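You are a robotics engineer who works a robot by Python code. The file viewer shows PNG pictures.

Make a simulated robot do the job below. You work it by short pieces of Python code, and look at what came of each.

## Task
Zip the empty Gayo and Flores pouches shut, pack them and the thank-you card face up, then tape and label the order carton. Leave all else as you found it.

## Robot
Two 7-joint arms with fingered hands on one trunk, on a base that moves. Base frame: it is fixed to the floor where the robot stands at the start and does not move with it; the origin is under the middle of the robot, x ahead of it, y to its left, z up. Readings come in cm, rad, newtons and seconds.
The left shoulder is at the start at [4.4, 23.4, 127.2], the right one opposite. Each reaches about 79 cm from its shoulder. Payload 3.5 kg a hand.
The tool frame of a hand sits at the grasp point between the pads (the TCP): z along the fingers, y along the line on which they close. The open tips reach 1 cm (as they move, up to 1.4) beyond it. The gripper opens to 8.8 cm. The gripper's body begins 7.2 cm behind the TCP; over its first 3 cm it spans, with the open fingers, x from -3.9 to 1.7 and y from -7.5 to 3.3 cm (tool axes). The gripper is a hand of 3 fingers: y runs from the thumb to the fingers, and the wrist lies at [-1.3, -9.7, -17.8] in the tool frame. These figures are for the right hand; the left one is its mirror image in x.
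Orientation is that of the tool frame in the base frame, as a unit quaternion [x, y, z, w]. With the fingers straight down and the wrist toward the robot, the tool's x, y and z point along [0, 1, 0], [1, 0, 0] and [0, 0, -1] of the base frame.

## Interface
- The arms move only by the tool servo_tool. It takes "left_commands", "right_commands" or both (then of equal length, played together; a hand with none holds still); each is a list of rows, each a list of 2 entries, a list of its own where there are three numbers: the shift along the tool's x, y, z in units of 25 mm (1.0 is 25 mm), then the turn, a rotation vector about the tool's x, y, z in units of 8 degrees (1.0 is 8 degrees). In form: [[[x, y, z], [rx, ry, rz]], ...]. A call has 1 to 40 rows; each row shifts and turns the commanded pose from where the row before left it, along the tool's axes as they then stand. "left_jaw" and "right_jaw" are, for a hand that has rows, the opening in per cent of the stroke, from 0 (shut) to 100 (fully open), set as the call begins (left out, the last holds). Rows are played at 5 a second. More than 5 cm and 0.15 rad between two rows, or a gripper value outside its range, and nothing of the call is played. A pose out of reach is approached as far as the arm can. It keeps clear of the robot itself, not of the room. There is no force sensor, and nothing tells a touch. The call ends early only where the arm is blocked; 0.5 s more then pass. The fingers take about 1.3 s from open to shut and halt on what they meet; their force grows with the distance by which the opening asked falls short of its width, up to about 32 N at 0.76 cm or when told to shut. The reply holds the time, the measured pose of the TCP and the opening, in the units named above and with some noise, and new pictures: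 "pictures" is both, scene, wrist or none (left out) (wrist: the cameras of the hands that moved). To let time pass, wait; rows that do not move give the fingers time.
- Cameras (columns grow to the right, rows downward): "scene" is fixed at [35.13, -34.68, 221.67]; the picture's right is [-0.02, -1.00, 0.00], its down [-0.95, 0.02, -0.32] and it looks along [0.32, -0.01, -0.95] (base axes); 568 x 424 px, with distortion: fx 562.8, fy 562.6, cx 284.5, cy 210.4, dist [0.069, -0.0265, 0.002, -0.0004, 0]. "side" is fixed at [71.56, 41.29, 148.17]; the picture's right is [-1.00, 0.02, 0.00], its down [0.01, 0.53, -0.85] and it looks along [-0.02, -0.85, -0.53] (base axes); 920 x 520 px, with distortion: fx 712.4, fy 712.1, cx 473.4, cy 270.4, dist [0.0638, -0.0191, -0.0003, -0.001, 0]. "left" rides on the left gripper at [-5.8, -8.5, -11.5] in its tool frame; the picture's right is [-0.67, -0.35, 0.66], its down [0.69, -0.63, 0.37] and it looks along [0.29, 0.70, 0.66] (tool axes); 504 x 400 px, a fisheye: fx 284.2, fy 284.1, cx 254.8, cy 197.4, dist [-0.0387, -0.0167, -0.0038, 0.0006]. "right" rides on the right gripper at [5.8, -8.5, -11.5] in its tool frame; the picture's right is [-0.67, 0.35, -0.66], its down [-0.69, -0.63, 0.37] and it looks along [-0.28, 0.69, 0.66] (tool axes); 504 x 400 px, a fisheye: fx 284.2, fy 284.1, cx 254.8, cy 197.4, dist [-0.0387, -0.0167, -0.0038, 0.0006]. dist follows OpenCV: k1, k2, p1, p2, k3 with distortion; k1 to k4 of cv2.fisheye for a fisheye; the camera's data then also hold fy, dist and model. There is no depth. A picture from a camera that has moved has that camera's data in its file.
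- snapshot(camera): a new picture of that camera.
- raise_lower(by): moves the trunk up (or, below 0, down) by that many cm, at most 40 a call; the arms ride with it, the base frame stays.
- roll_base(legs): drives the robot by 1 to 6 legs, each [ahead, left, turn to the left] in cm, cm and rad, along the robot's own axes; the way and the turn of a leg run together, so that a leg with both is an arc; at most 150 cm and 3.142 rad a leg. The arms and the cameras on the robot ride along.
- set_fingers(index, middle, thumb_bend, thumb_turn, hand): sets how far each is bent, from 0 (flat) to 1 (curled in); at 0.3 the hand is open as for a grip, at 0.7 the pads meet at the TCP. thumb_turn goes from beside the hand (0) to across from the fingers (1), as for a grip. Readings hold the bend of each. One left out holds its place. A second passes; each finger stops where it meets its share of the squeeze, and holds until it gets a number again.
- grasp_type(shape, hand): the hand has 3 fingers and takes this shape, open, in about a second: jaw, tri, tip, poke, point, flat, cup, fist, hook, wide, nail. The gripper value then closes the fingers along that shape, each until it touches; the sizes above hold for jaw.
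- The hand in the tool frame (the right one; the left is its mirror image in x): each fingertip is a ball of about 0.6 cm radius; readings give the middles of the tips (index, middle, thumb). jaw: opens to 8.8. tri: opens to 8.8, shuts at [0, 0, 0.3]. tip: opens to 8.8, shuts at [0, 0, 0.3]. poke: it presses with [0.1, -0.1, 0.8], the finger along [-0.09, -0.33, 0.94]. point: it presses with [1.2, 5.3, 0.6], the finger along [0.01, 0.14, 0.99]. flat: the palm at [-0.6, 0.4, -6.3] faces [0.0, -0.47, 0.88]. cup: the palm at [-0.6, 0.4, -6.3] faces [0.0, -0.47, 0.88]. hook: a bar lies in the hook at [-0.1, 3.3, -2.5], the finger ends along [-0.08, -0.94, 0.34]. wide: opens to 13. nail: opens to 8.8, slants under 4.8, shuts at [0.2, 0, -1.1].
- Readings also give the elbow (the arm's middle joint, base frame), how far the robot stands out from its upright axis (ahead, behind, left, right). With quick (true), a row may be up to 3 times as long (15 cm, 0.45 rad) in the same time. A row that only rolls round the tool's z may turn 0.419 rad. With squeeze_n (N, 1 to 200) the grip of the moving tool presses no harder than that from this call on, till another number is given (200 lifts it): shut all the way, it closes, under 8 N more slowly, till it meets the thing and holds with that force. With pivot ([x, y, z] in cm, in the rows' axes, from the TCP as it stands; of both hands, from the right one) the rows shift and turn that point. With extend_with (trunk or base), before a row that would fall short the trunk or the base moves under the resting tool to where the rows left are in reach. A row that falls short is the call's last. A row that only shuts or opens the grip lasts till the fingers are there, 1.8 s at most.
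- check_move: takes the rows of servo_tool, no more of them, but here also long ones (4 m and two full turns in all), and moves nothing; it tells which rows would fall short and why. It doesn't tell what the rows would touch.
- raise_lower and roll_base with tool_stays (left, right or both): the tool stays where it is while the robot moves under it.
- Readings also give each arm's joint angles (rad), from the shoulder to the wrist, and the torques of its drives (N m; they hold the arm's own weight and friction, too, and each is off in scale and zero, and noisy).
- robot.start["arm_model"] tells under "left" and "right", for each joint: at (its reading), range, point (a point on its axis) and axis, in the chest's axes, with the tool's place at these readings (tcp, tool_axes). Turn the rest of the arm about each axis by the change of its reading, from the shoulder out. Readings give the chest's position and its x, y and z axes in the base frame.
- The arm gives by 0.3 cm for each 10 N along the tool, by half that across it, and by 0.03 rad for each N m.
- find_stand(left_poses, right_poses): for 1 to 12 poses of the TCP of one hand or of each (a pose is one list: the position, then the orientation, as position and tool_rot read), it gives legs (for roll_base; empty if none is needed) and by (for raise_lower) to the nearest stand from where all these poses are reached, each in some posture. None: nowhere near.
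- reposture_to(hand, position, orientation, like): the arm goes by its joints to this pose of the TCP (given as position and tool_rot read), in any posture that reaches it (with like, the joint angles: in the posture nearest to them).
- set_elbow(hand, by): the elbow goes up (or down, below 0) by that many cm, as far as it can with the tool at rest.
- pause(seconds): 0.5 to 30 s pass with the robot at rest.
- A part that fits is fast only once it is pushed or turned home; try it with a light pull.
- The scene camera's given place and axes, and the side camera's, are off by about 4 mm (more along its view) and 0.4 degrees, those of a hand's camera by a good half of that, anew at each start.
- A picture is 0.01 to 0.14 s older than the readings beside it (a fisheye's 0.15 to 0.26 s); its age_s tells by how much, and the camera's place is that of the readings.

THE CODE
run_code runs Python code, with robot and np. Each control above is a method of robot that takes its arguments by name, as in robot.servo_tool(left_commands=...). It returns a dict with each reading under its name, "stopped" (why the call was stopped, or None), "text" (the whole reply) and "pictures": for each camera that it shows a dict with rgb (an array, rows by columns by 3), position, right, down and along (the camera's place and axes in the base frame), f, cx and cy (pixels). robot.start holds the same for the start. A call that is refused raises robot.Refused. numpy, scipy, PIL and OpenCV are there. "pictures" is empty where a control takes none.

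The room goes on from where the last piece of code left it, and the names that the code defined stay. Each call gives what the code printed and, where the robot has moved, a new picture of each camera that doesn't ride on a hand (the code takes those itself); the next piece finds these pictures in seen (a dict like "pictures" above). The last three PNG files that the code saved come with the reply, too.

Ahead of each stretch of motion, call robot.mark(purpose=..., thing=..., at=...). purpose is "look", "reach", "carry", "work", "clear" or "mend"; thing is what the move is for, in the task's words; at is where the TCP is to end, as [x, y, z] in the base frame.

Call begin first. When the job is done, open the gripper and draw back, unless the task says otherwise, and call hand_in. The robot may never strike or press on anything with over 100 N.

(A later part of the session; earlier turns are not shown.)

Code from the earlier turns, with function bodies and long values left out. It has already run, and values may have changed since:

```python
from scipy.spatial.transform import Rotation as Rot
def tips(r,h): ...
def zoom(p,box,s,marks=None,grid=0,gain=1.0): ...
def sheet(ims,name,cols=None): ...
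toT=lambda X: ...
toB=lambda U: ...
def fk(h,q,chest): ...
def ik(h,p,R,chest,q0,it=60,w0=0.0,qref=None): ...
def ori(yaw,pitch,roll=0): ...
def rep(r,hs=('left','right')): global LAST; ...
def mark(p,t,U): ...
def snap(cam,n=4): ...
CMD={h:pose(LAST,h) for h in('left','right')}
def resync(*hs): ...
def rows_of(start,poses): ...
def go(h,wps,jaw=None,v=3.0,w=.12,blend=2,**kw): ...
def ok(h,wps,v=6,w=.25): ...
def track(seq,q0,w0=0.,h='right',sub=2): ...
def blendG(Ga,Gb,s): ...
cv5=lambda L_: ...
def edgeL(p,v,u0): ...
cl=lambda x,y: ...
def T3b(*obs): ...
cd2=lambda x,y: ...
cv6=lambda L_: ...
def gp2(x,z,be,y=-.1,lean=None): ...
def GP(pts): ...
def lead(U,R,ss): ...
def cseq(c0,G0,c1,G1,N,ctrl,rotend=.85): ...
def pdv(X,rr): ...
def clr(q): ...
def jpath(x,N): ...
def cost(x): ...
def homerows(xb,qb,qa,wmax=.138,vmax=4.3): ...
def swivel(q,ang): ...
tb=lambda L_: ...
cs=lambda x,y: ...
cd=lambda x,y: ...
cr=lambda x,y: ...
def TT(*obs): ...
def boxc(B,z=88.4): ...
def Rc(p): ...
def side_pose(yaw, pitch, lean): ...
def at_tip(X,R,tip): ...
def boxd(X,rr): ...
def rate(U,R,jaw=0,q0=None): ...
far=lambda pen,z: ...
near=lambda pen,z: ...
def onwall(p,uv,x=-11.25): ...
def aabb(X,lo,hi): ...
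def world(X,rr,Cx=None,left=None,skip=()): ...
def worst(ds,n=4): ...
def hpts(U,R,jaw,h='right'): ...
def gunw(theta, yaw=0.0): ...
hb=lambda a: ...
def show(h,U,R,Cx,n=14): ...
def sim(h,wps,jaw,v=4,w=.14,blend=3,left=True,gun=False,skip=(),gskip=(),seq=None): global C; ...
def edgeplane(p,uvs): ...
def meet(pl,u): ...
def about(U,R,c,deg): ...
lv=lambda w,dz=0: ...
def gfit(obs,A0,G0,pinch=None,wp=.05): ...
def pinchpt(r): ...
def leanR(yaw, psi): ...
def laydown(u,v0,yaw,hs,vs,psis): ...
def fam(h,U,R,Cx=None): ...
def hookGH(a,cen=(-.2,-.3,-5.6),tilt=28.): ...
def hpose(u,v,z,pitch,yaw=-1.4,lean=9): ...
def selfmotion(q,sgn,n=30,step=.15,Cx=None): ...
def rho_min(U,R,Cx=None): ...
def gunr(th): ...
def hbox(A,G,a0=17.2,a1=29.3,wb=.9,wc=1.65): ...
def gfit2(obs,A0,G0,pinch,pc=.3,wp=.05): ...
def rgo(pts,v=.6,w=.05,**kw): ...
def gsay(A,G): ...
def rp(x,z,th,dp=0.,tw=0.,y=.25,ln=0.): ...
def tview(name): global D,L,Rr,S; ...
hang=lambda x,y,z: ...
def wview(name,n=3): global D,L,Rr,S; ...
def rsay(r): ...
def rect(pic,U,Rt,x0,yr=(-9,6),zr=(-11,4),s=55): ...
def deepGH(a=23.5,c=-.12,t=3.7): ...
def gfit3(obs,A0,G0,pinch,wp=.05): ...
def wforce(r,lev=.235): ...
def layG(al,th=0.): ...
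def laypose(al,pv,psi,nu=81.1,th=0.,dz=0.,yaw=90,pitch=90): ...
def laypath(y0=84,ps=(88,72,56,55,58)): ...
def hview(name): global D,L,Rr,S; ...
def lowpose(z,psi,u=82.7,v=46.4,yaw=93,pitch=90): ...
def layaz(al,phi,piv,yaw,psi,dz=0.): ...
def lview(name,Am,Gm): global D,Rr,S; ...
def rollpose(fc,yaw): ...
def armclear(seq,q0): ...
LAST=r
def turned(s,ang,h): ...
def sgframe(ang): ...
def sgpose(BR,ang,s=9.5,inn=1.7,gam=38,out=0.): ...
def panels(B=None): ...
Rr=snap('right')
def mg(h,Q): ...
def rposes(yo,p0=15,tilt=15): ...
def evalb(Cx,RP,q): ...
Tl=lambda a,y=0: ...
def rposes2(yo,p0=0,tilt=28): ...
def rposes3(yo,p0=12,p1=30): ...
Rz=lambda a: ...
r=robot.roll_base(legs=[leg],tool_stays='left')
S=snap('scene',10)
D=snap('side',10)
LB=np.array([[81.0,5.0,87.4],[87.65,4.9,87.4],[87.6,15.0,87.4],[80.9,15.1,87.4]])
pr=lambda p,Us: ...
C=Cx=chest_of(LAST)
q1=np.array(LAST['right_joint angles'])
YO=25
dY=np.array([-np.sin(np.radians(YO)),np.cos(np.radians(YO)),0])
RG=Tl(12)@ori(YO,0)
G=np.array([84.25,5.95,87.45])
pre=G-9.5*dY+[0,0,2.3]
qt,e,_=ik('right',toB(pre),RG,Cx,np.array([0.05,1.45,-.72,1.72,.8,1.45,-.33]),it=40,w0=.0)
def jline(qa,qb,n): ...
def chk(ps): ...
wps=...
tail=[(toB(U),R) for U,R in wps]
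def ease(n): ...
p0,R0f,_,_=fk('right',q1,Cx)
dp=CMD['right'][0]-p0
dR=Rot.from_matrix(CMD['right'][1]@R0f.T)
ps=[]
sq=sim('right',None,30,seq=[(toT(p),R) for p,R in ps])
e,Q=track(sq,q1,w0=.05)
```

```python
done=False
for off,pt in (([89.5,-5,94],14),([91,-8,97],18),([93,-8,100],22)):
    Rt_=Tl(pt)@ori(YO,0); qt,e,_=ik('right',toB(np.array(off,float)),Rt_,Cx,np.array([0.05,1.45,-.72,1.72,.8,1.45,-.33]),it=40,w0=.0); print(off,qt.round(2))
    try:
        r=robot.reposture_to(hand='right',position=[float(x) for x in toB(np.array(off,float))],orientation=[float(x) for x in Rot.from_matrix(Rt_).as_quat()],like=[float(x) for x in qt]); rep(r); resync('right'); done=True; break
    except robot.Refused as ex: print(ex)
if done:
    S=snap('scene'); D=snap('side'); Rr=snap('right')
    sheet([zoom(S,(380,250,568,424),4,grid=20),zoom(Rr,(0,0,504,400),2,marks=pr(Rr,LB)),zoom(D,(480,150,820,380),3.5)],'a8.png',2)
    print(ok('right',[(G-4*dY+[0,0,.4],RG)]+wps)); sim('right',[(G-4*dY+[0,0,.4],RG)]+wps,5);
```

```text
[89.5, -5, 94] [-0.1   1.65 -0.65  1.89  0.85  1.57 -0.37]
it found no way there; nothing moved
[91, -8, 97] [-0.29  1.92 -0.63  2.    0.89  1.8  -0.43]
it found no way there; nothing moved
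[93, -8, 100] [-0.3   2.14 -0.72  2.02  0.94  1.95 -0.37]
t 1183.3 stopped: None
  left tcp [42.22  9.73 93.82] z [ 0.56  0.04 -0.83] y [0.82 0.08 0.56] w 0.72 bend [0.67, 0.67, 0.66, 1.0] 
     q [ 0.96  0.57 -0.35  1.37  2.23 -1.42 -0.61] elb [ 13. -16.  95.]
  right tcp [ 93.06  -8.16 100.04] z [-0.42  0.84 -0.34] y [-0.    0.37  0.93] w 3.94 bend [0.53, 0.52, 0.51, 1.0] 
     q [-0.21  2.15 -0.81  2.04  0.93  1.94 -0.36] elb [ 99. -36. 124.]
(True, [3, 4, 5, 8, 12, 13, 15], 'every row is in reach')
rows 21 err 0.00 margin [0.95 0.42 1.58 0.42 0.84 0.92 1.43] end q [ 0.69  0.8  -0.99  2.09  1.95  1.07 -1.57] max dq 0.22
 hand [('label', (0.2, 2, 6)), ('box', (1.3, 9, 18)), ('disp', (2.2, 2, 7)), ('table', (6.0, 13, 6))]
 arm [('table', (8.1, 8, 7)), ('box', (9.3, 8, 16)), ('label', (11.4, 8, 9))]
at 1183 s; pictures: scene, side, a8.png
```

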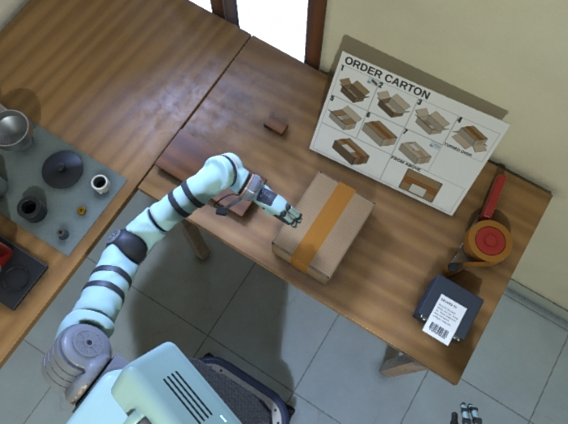

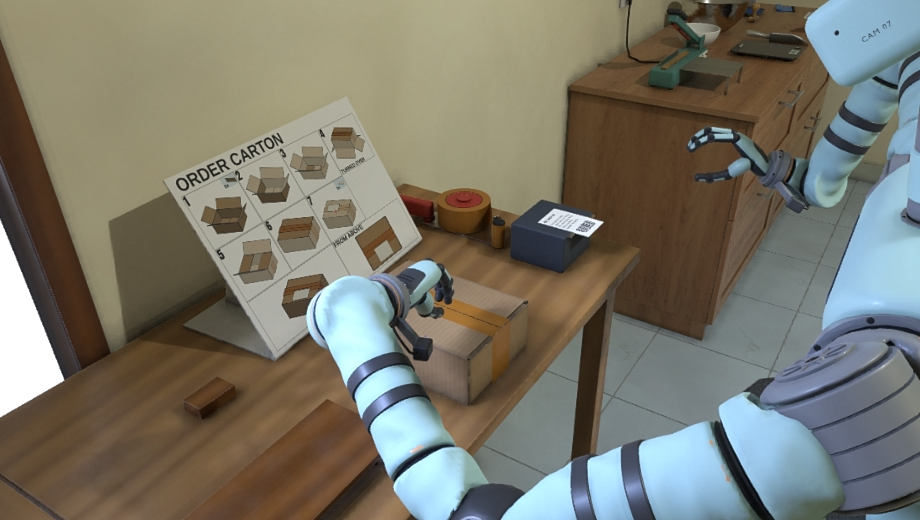

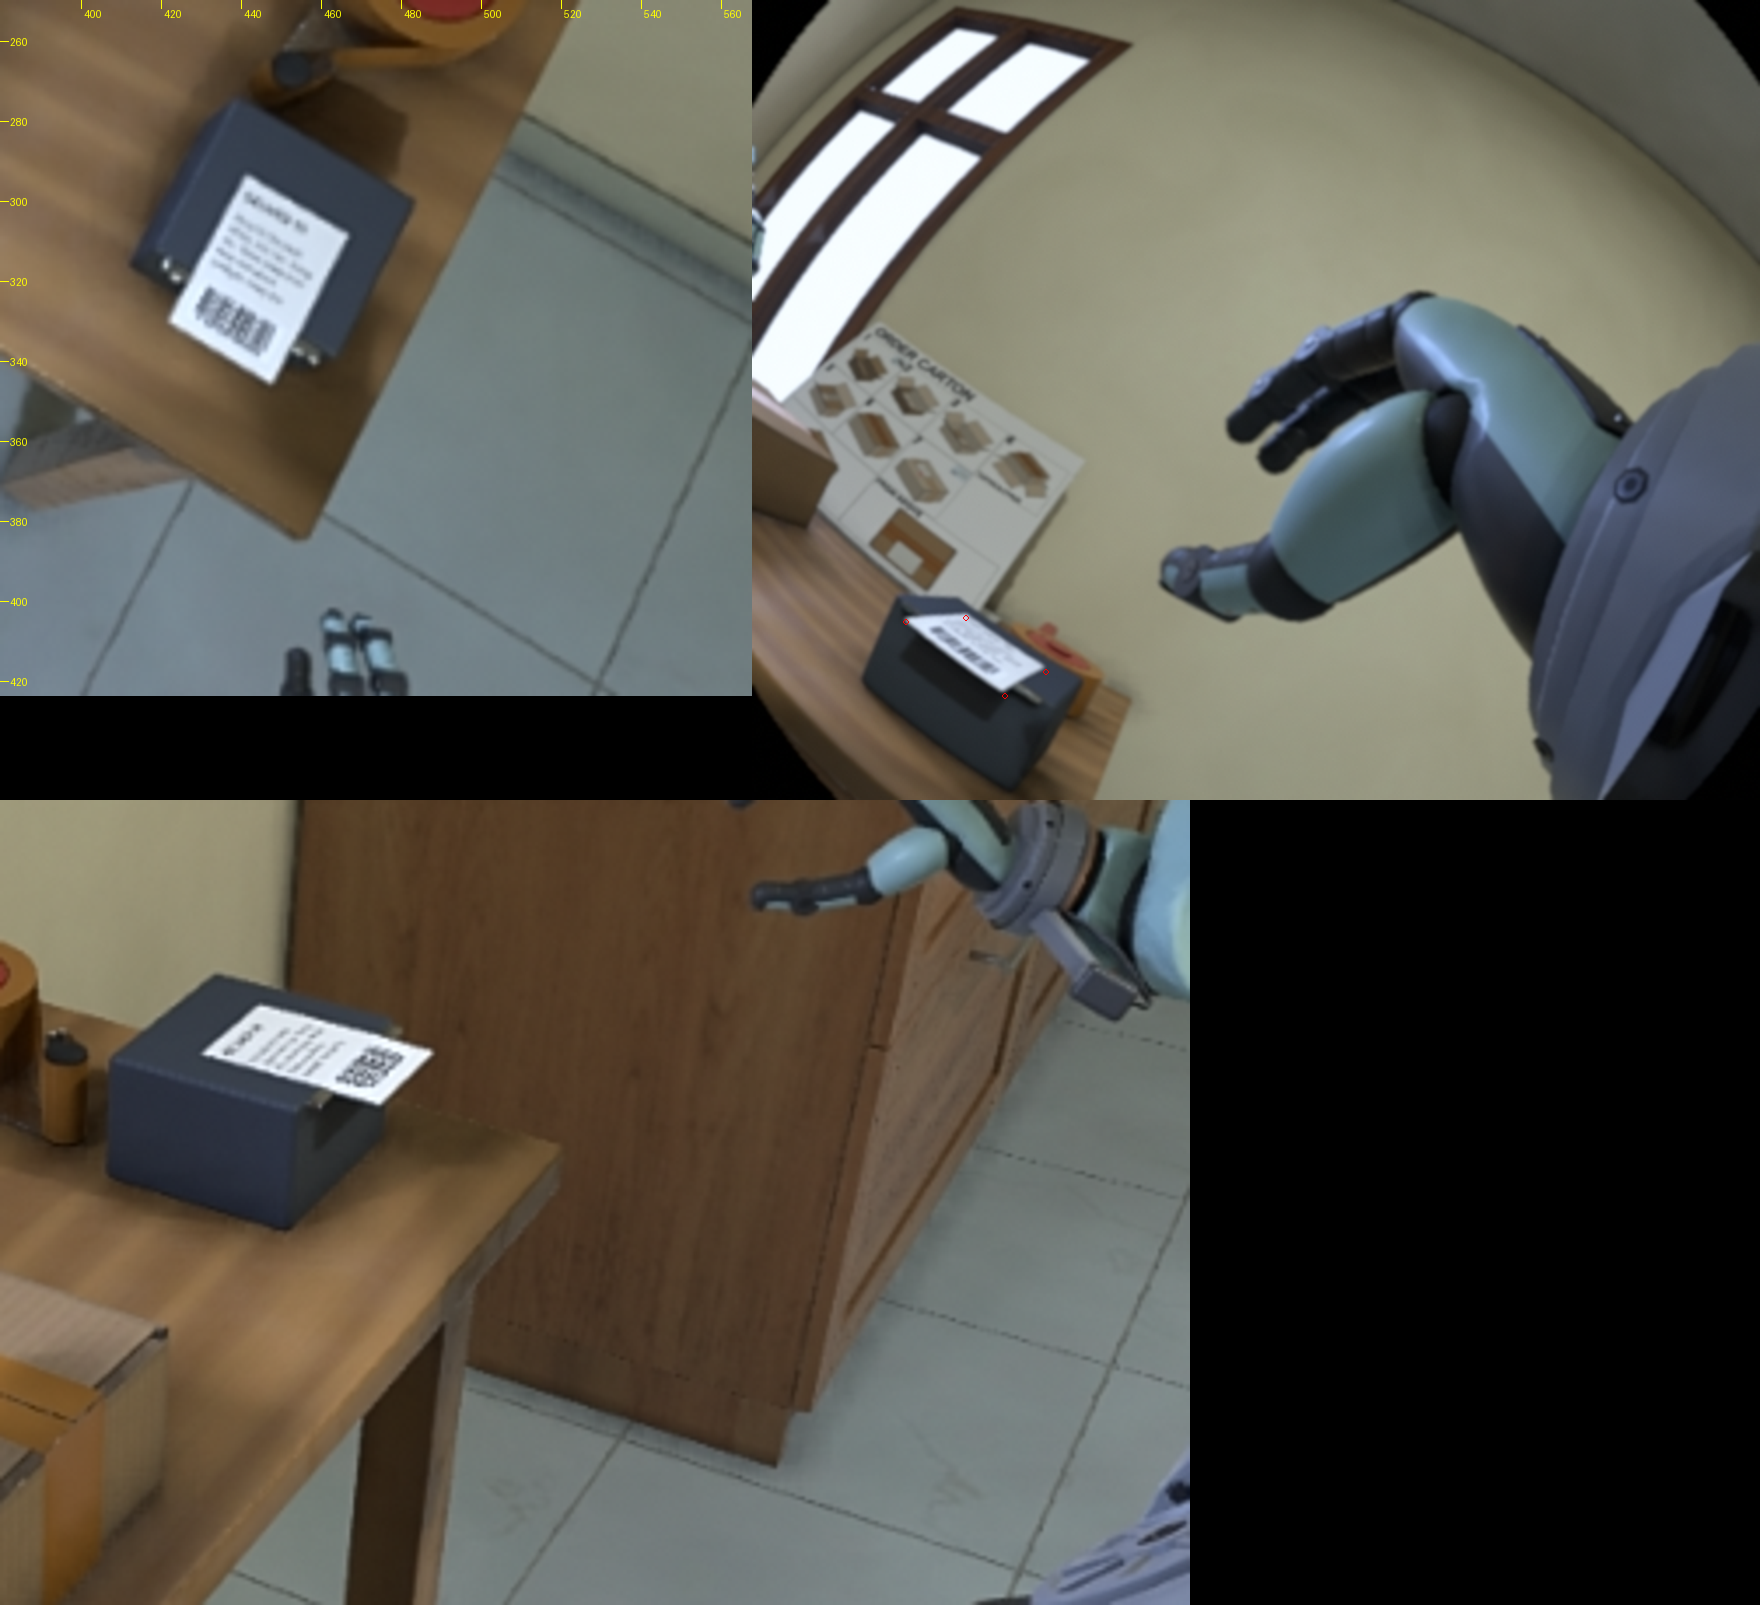

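```python
LB=np.array([[80.85,4.9,87.47],[87.55,4.9,87.45],[87.53,15.0,87.5],[80.87,15.1,87.45]])
G=np.array([84.25,5.95,87.55])
r=go('right',[(G-6.5*dY+[0,0,1.6],RG),(G-2.8*dY+[0,0,.2],RG,2)],v=4,jaw=16,squeeze_n=11); rsay(r)
S=snap('scene'); D=snap('side'); Rr=snap('right')
tp=[toT(x) for x in tips(r,'right')]; print(np.array(tp))
sheet([zoom(S,(400,270,520,400),6,grid=20,marks=pr(S,tp)),zoom(Rr,(80,120,360,380),3.6,marks=pr(Rr,LB),grid=20),zoom(D,(520,170,700,290),7,marks=pr(D,tp),grid=20)],'a9.png',2)
```

```text
t 1185.8 stopped: None
  right tcp [85.26  3.52 87.65] z [-0.42  0.89 -0.19] y [0.   0.21 0.98] w 2.25 bend [0.61, 0.61, 0.59, 1.0] 
     q [ 0.22  1.23 -0.7   1.61  0.76  1.25 -0.24] elb [100. -36.  99.]
   off right [-0.17  0.11 -0.1 ] [-0.28  0.11 -0.06]
t 1185.8 None off [-0.17  0.11 -0.1 ] rot [-0.28  0.11 -0.06] tips [[0.57, 1.6, 0.29], [-0.93, 1.63, 0.28], [0.05, -1.82, 0.23]] tq [5.24, 9.95, 4.56, 1.65, 0.06, 0.42, 0.05] Loff [-0.03 -0.01  0.  ]
[[84.63  3.88 89.21]
 [85.99  4.5  89.1 ]
 [85.12  3.32 85.83]]
at 1186 s; pictures: scene, side, a9.png
```

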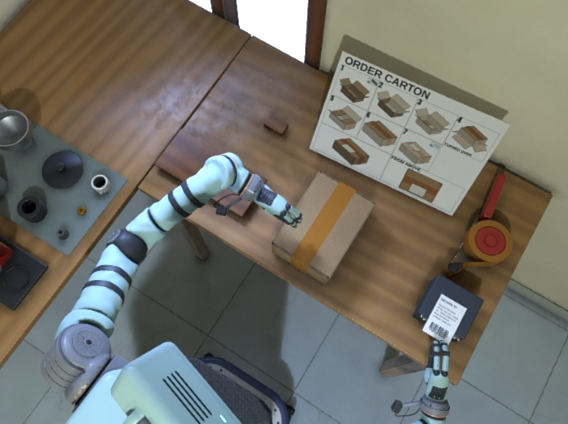

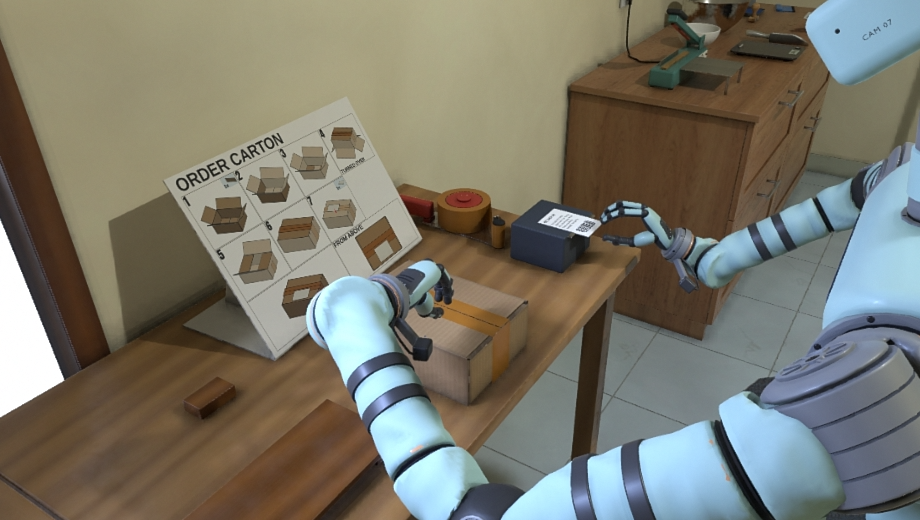

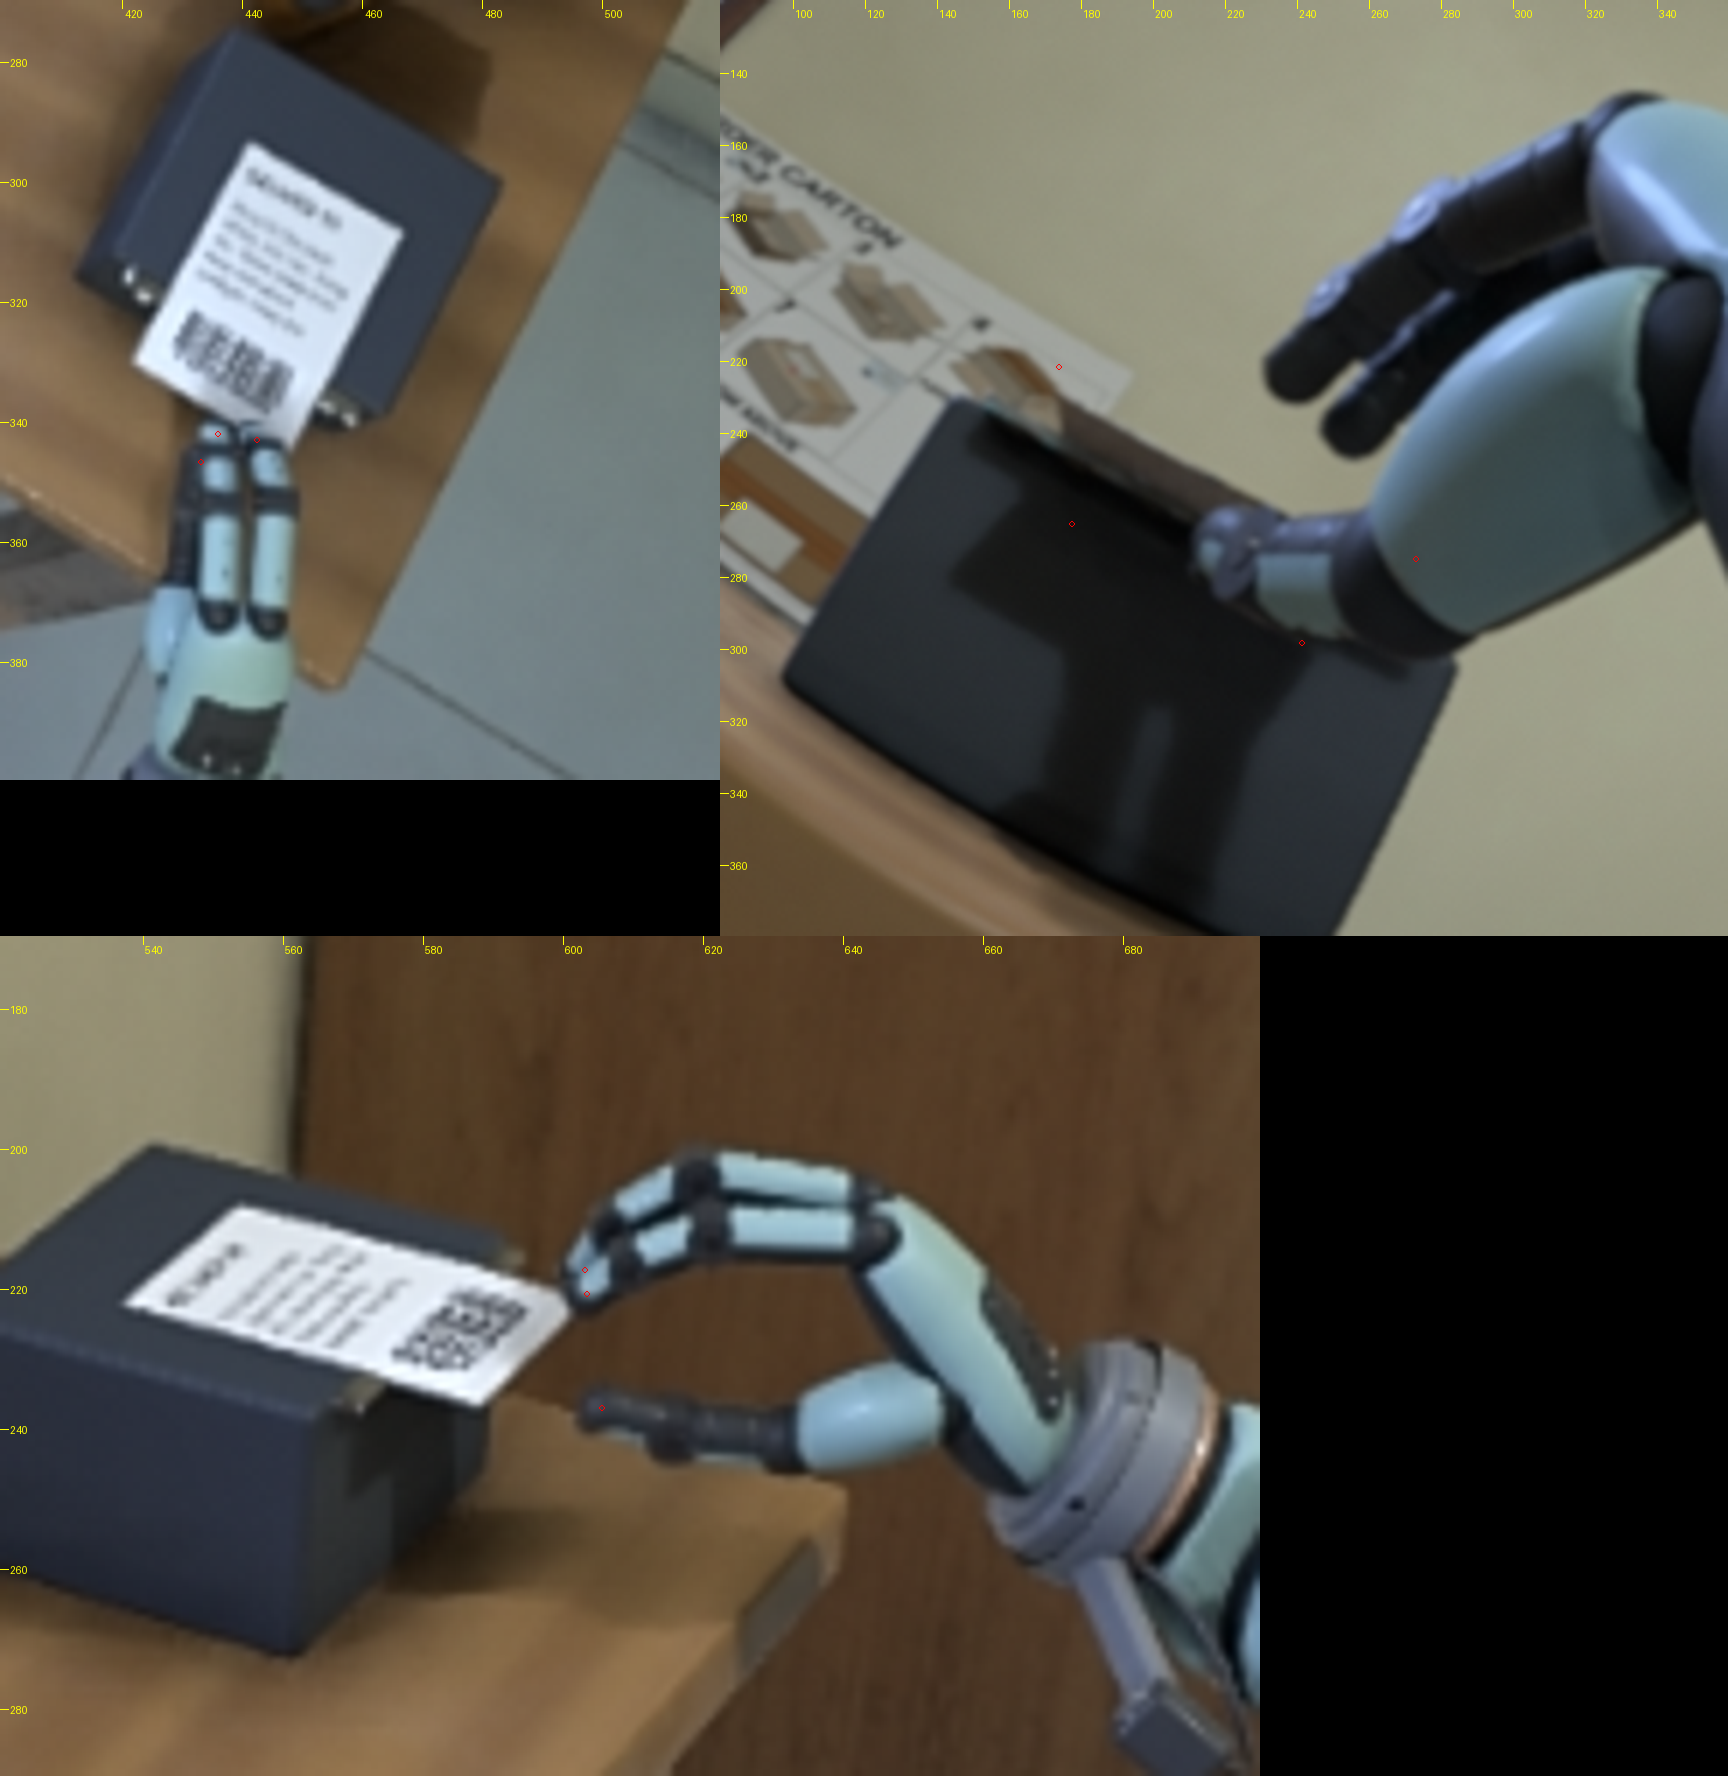

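```python
Rr=snap('right',10)
BAR=np.array([[79.31,7.5,87.28],[89.24,7.45,87.27]])
sheet([zoom(Rr,(125,200,285,320),11,marks=pr(Rr,np.vstack([LB[:2],BAR,[[80.85,7.5,87.47]]])),grid=10,gain=1.5)],'a10.png')
```

```text
at 1186 s; pictures: a10.png
```

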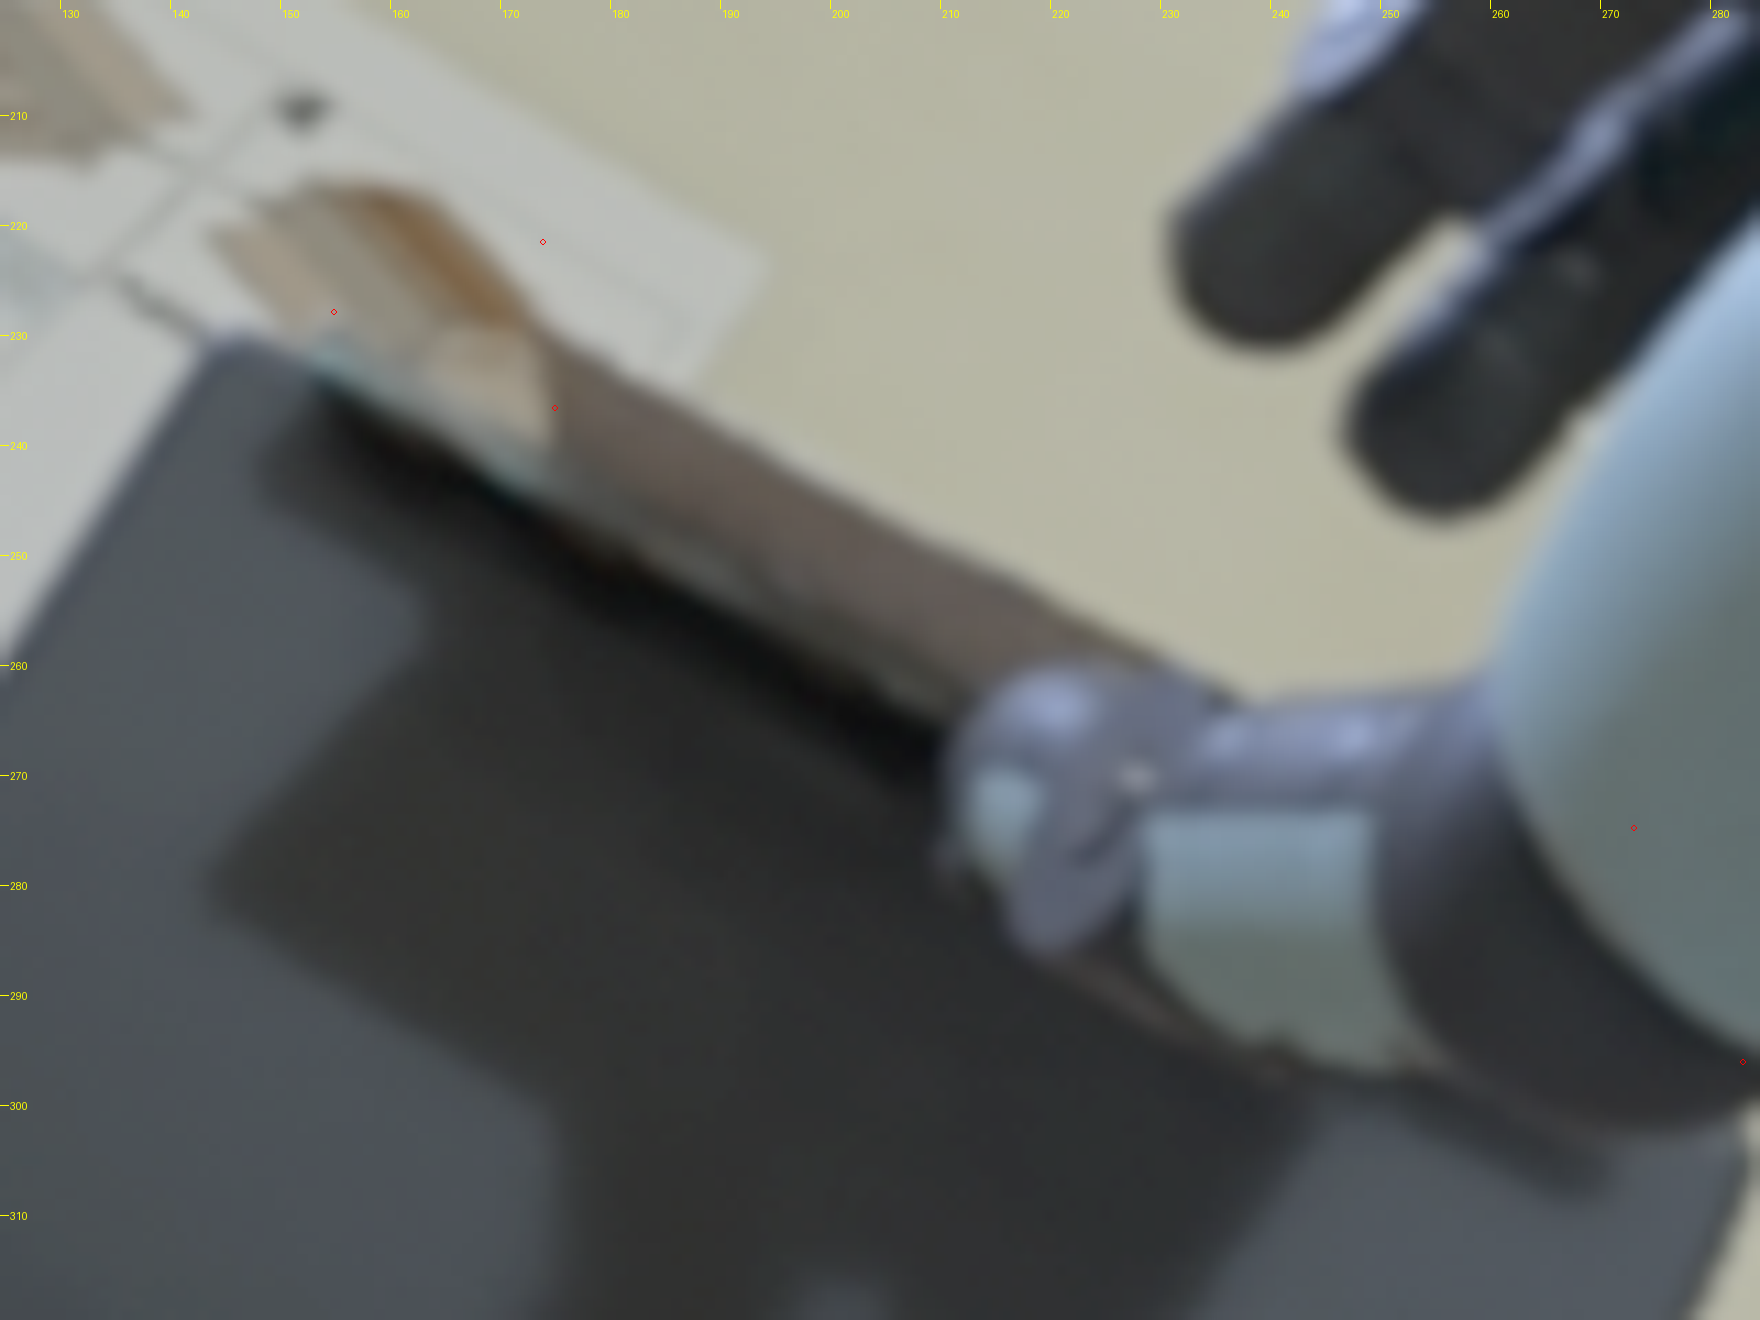

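```python
G=np.array([84.35,5.9,87.55])
r=go('right',[(G,RG)],v=1.2,blend=1.5,squeeze_n=11); rsay(r)
r=robot.set_fingers(hand='right',index=.712,middle=.705,thumb_bend=.71,thumb_turn=1.0); rep(r,('right',)); rsay(r)
S=snap('scene'); D=snap('side'); Rr=snap('right')
tp=[toT(x) for x in tips(r,'right')]; print(np.array(tp))
sheet([zoom(S,(400,270,520,400),6,grid=20,marks=pr(S,tp)),zoom(Rr,(130,160,340,340),5,grid=20,gain=1.4),zoom(D,(520,170,700,290),8,marks=pr(D,tp),grid=20)],'a11.png',2)
```

```text
t 1186.9 stopped: None
  right tcp [84.09  5.91 87.51] z [-0.42  0.89 -0.19] y [0.   0.21 0.98] w 2.25 bend [0.61, 0.61, 0.59, 1.0] 
     q [ 0.29  1.18 -0.72  1.55  0.77  1.2  -0.21] elb [ 99. -35.  98.]
   off right [-0.26  0.01 -0.04] [-0.19  0.18  0.05]
t 1186.9 None off [-0.26  0.01 -0.04] rot [-0.19  0.18  0.05] tips [[0.57, 1.6, 0.29], [-0.93, 1.63, 0.28], [0.05, -1.82, 0.23]] tq [5.17, 10.67, 4.98, 1.75, 0.15, 0.4, 0.01] Loff [-0.03 -0.01  0.01]
t 1188.2 stopped: None
  right tcp [84.12  5.88 87.53] z [-0.42  0.89 -0.19] y [0.   0.21 0.98] w 0.02 bend [0.7, 0.69, 0.69, 1.0] 
     q [ 0.29  1.18 -0.72  1.55  0.77  1.19 -0.21] elb [ 99. -35.  98.]
t 1188.2 None off [-0.23 -0.02 -0.02] rot [-0.27  0.18 -0.13] tips [[0.47, 0.53, 0.28], [-0.89, 0.69, 0.32], [0.02, -0.52, 0.27]] tq [5.91, 9.8, 4.28, 1.53, 0.11, 0.36, 0.06] Loff [-0.03 -0.02  0.01]
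[[83.58  6.05 88.04]
 [84.8   6.68 88.06]
 [83.99  6.   86.97]]
at 1188 s; pictures: scene, side, a11.png
```

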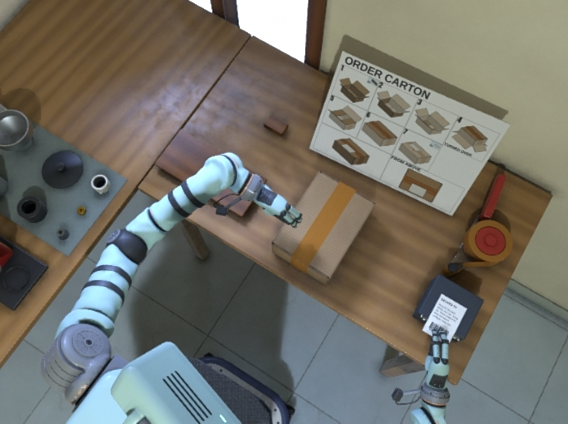

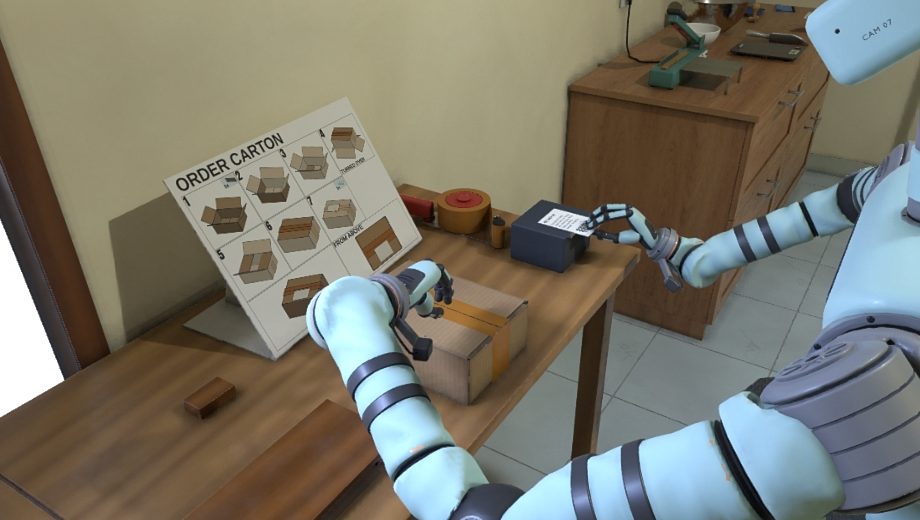

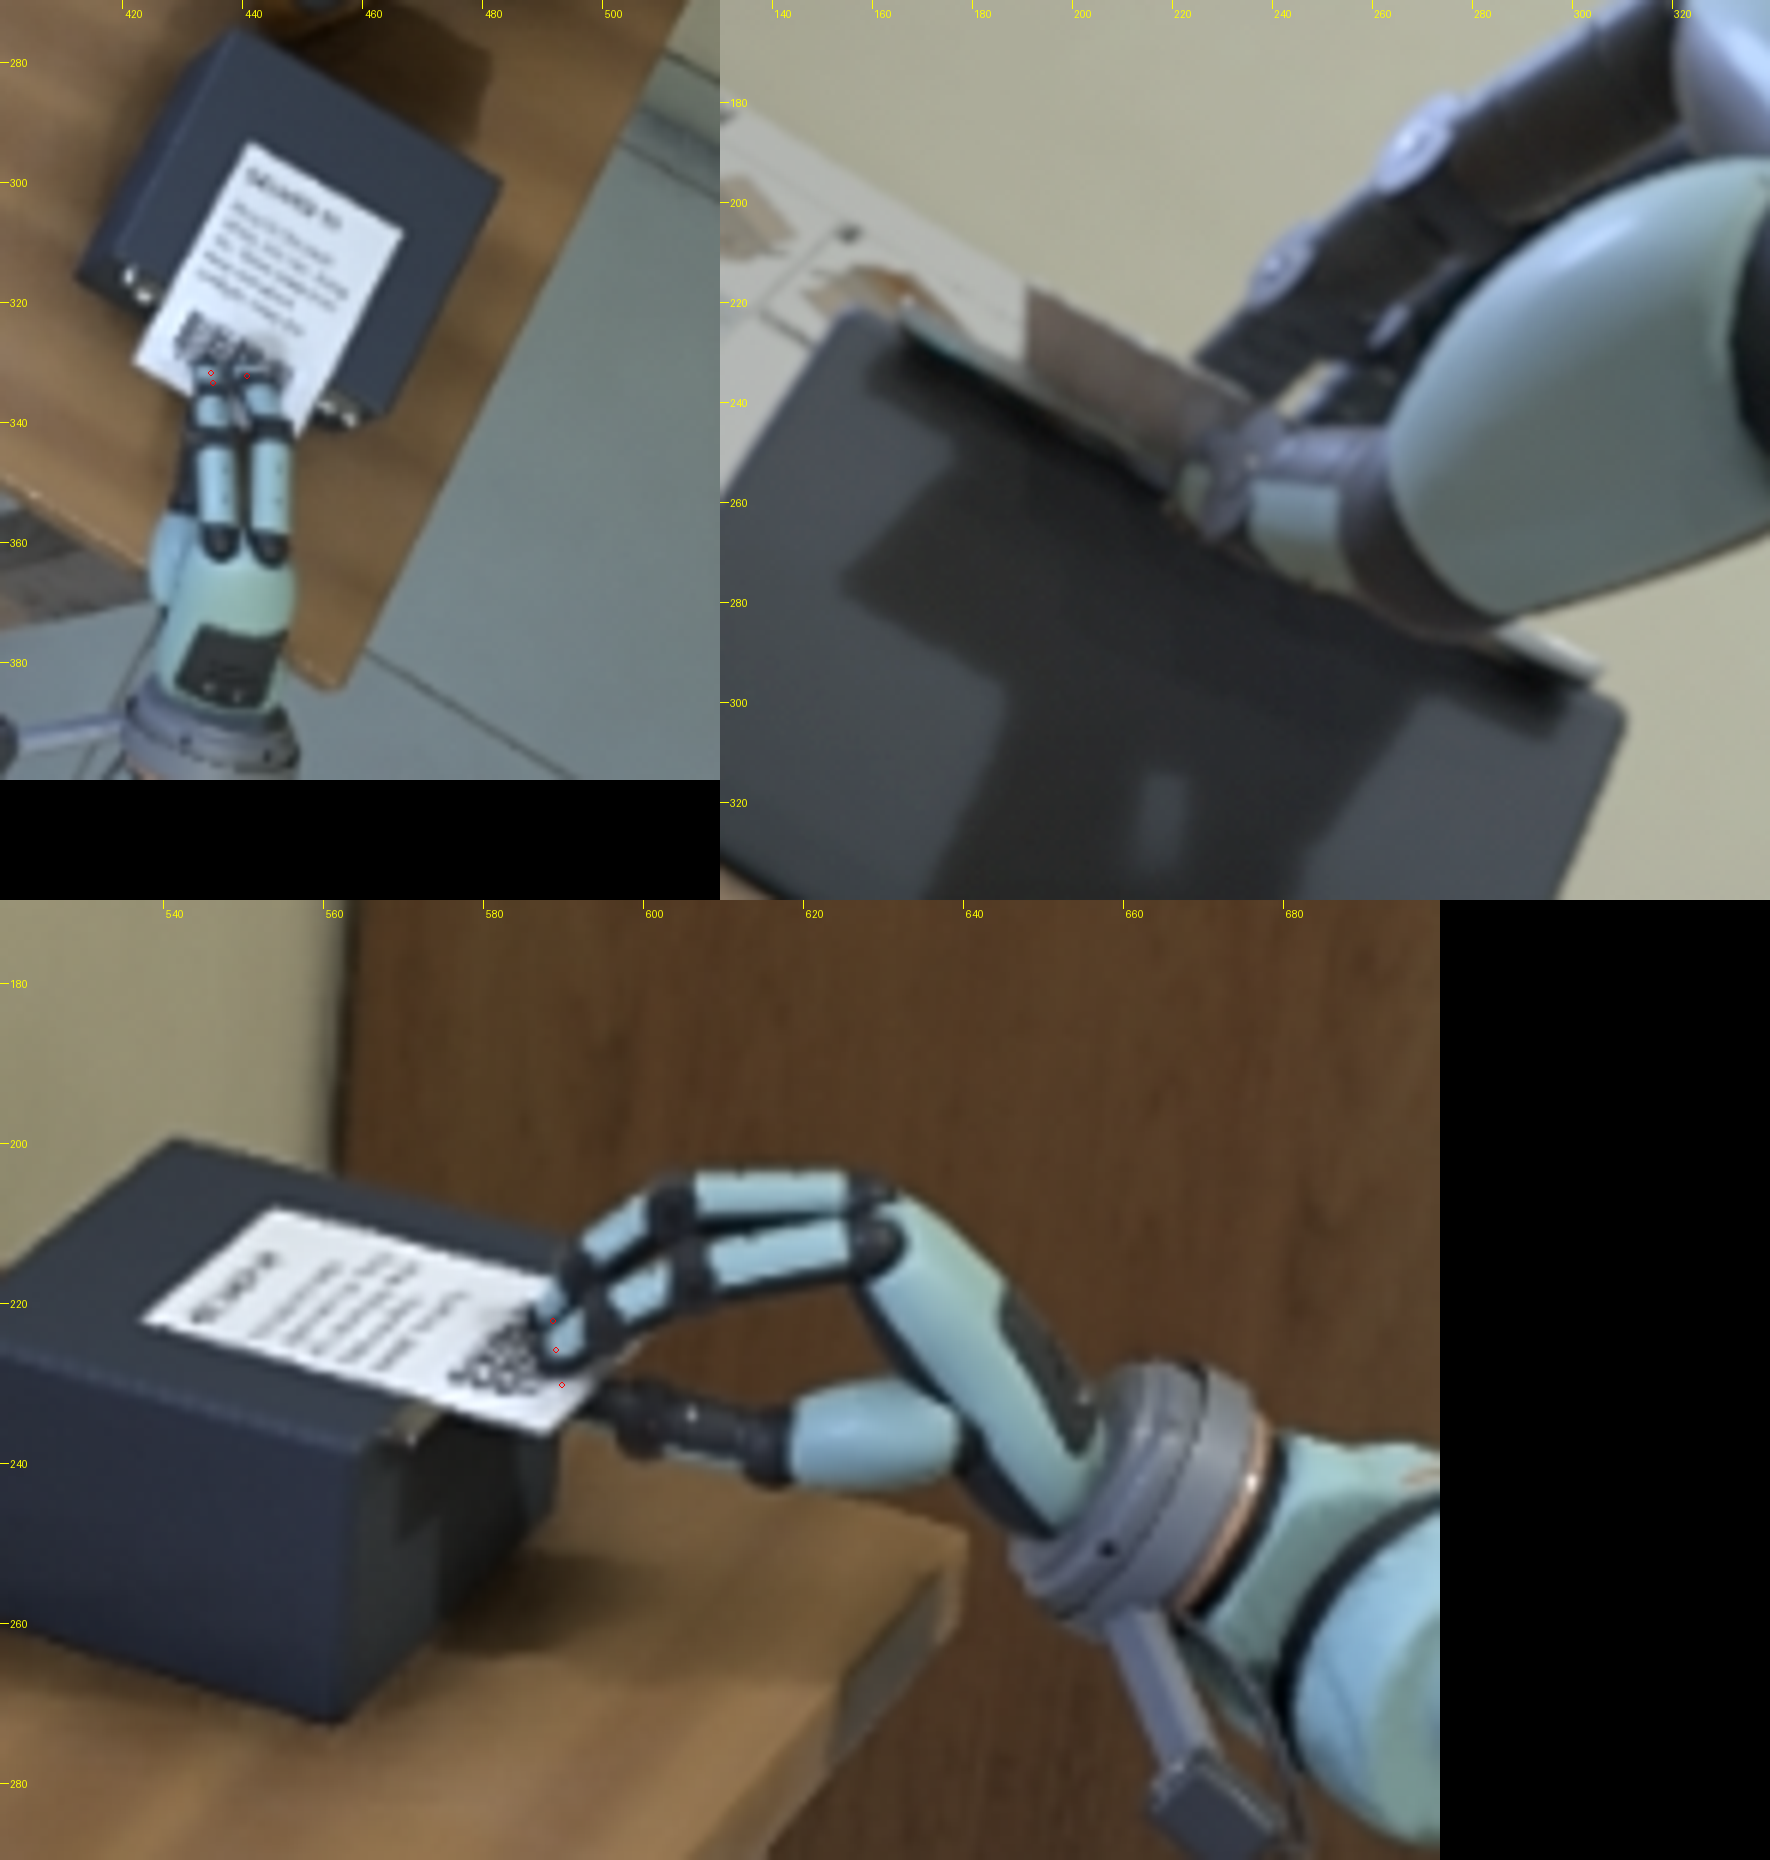

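```python
mark('work','label',G+[0,.6,4.5])
r=go('right',[(G+[0,0.1,1.0],RG),(G+[0,.35,2.4],Tl(15)@ori(YO,0))],v=.6,blend=1.5); rsay(r)
def look(n,sb=(400,260,520,400),db=(500,160,700,290)):
    global S,D,Rr,tp
    S=snap('scene'); D=snap('side'); Rr=snap('right'); tp=[toT(x) for x in tips(LAST,'right')]; print(np.array(tp))
    sheet([zoom(S,sb,860/max(sb[2]-sb[0],sb[3]-sb[1]),grid=20),zoom(Rr,(90,140,360,380),3.5,grid=20,gain=1.4),zoom(D,db,min(1600/(db[2]-db[0]),940/(db[3]-db[1])),grid=20)],n,2)
look('a12.png')
```

```text
t 1189.9 stopped: None
  right tcp [84.22  6.42 90.08] z [-0.42  0.88 -0.23] y [0.   0.26 0.97] w 0.02 bend [0.71, 0.7, 0.71, 1.0] 
     q [ 0.3   1.27 -0.71  1.66  0.91  1.11 -0.22] elb [100. -35. 100.]
   off right [-0.13  0.17  0.13] [ 0.08  0.09 -0.09]
t 1189.9 None off [-0.13  0.17  0.13] rot [ 0.08  0.09 -0.09] tips [[0.47, 0.53, 0.28], [-0.91, 0.61, 0.28], [0.06, -0.49, 0.14]] tq [6.15, 9.72, 4.97, 1.23, -0.01, 0.53, 0.05] Loff [-0.03 -0.01  0.  ]
[[83.68  6.61 90.58]
 [84.93  7.2  90.5 ]
 [84.1   6.4  89.58]]
at 1190 s; pictures: scene, side, a12.png
```

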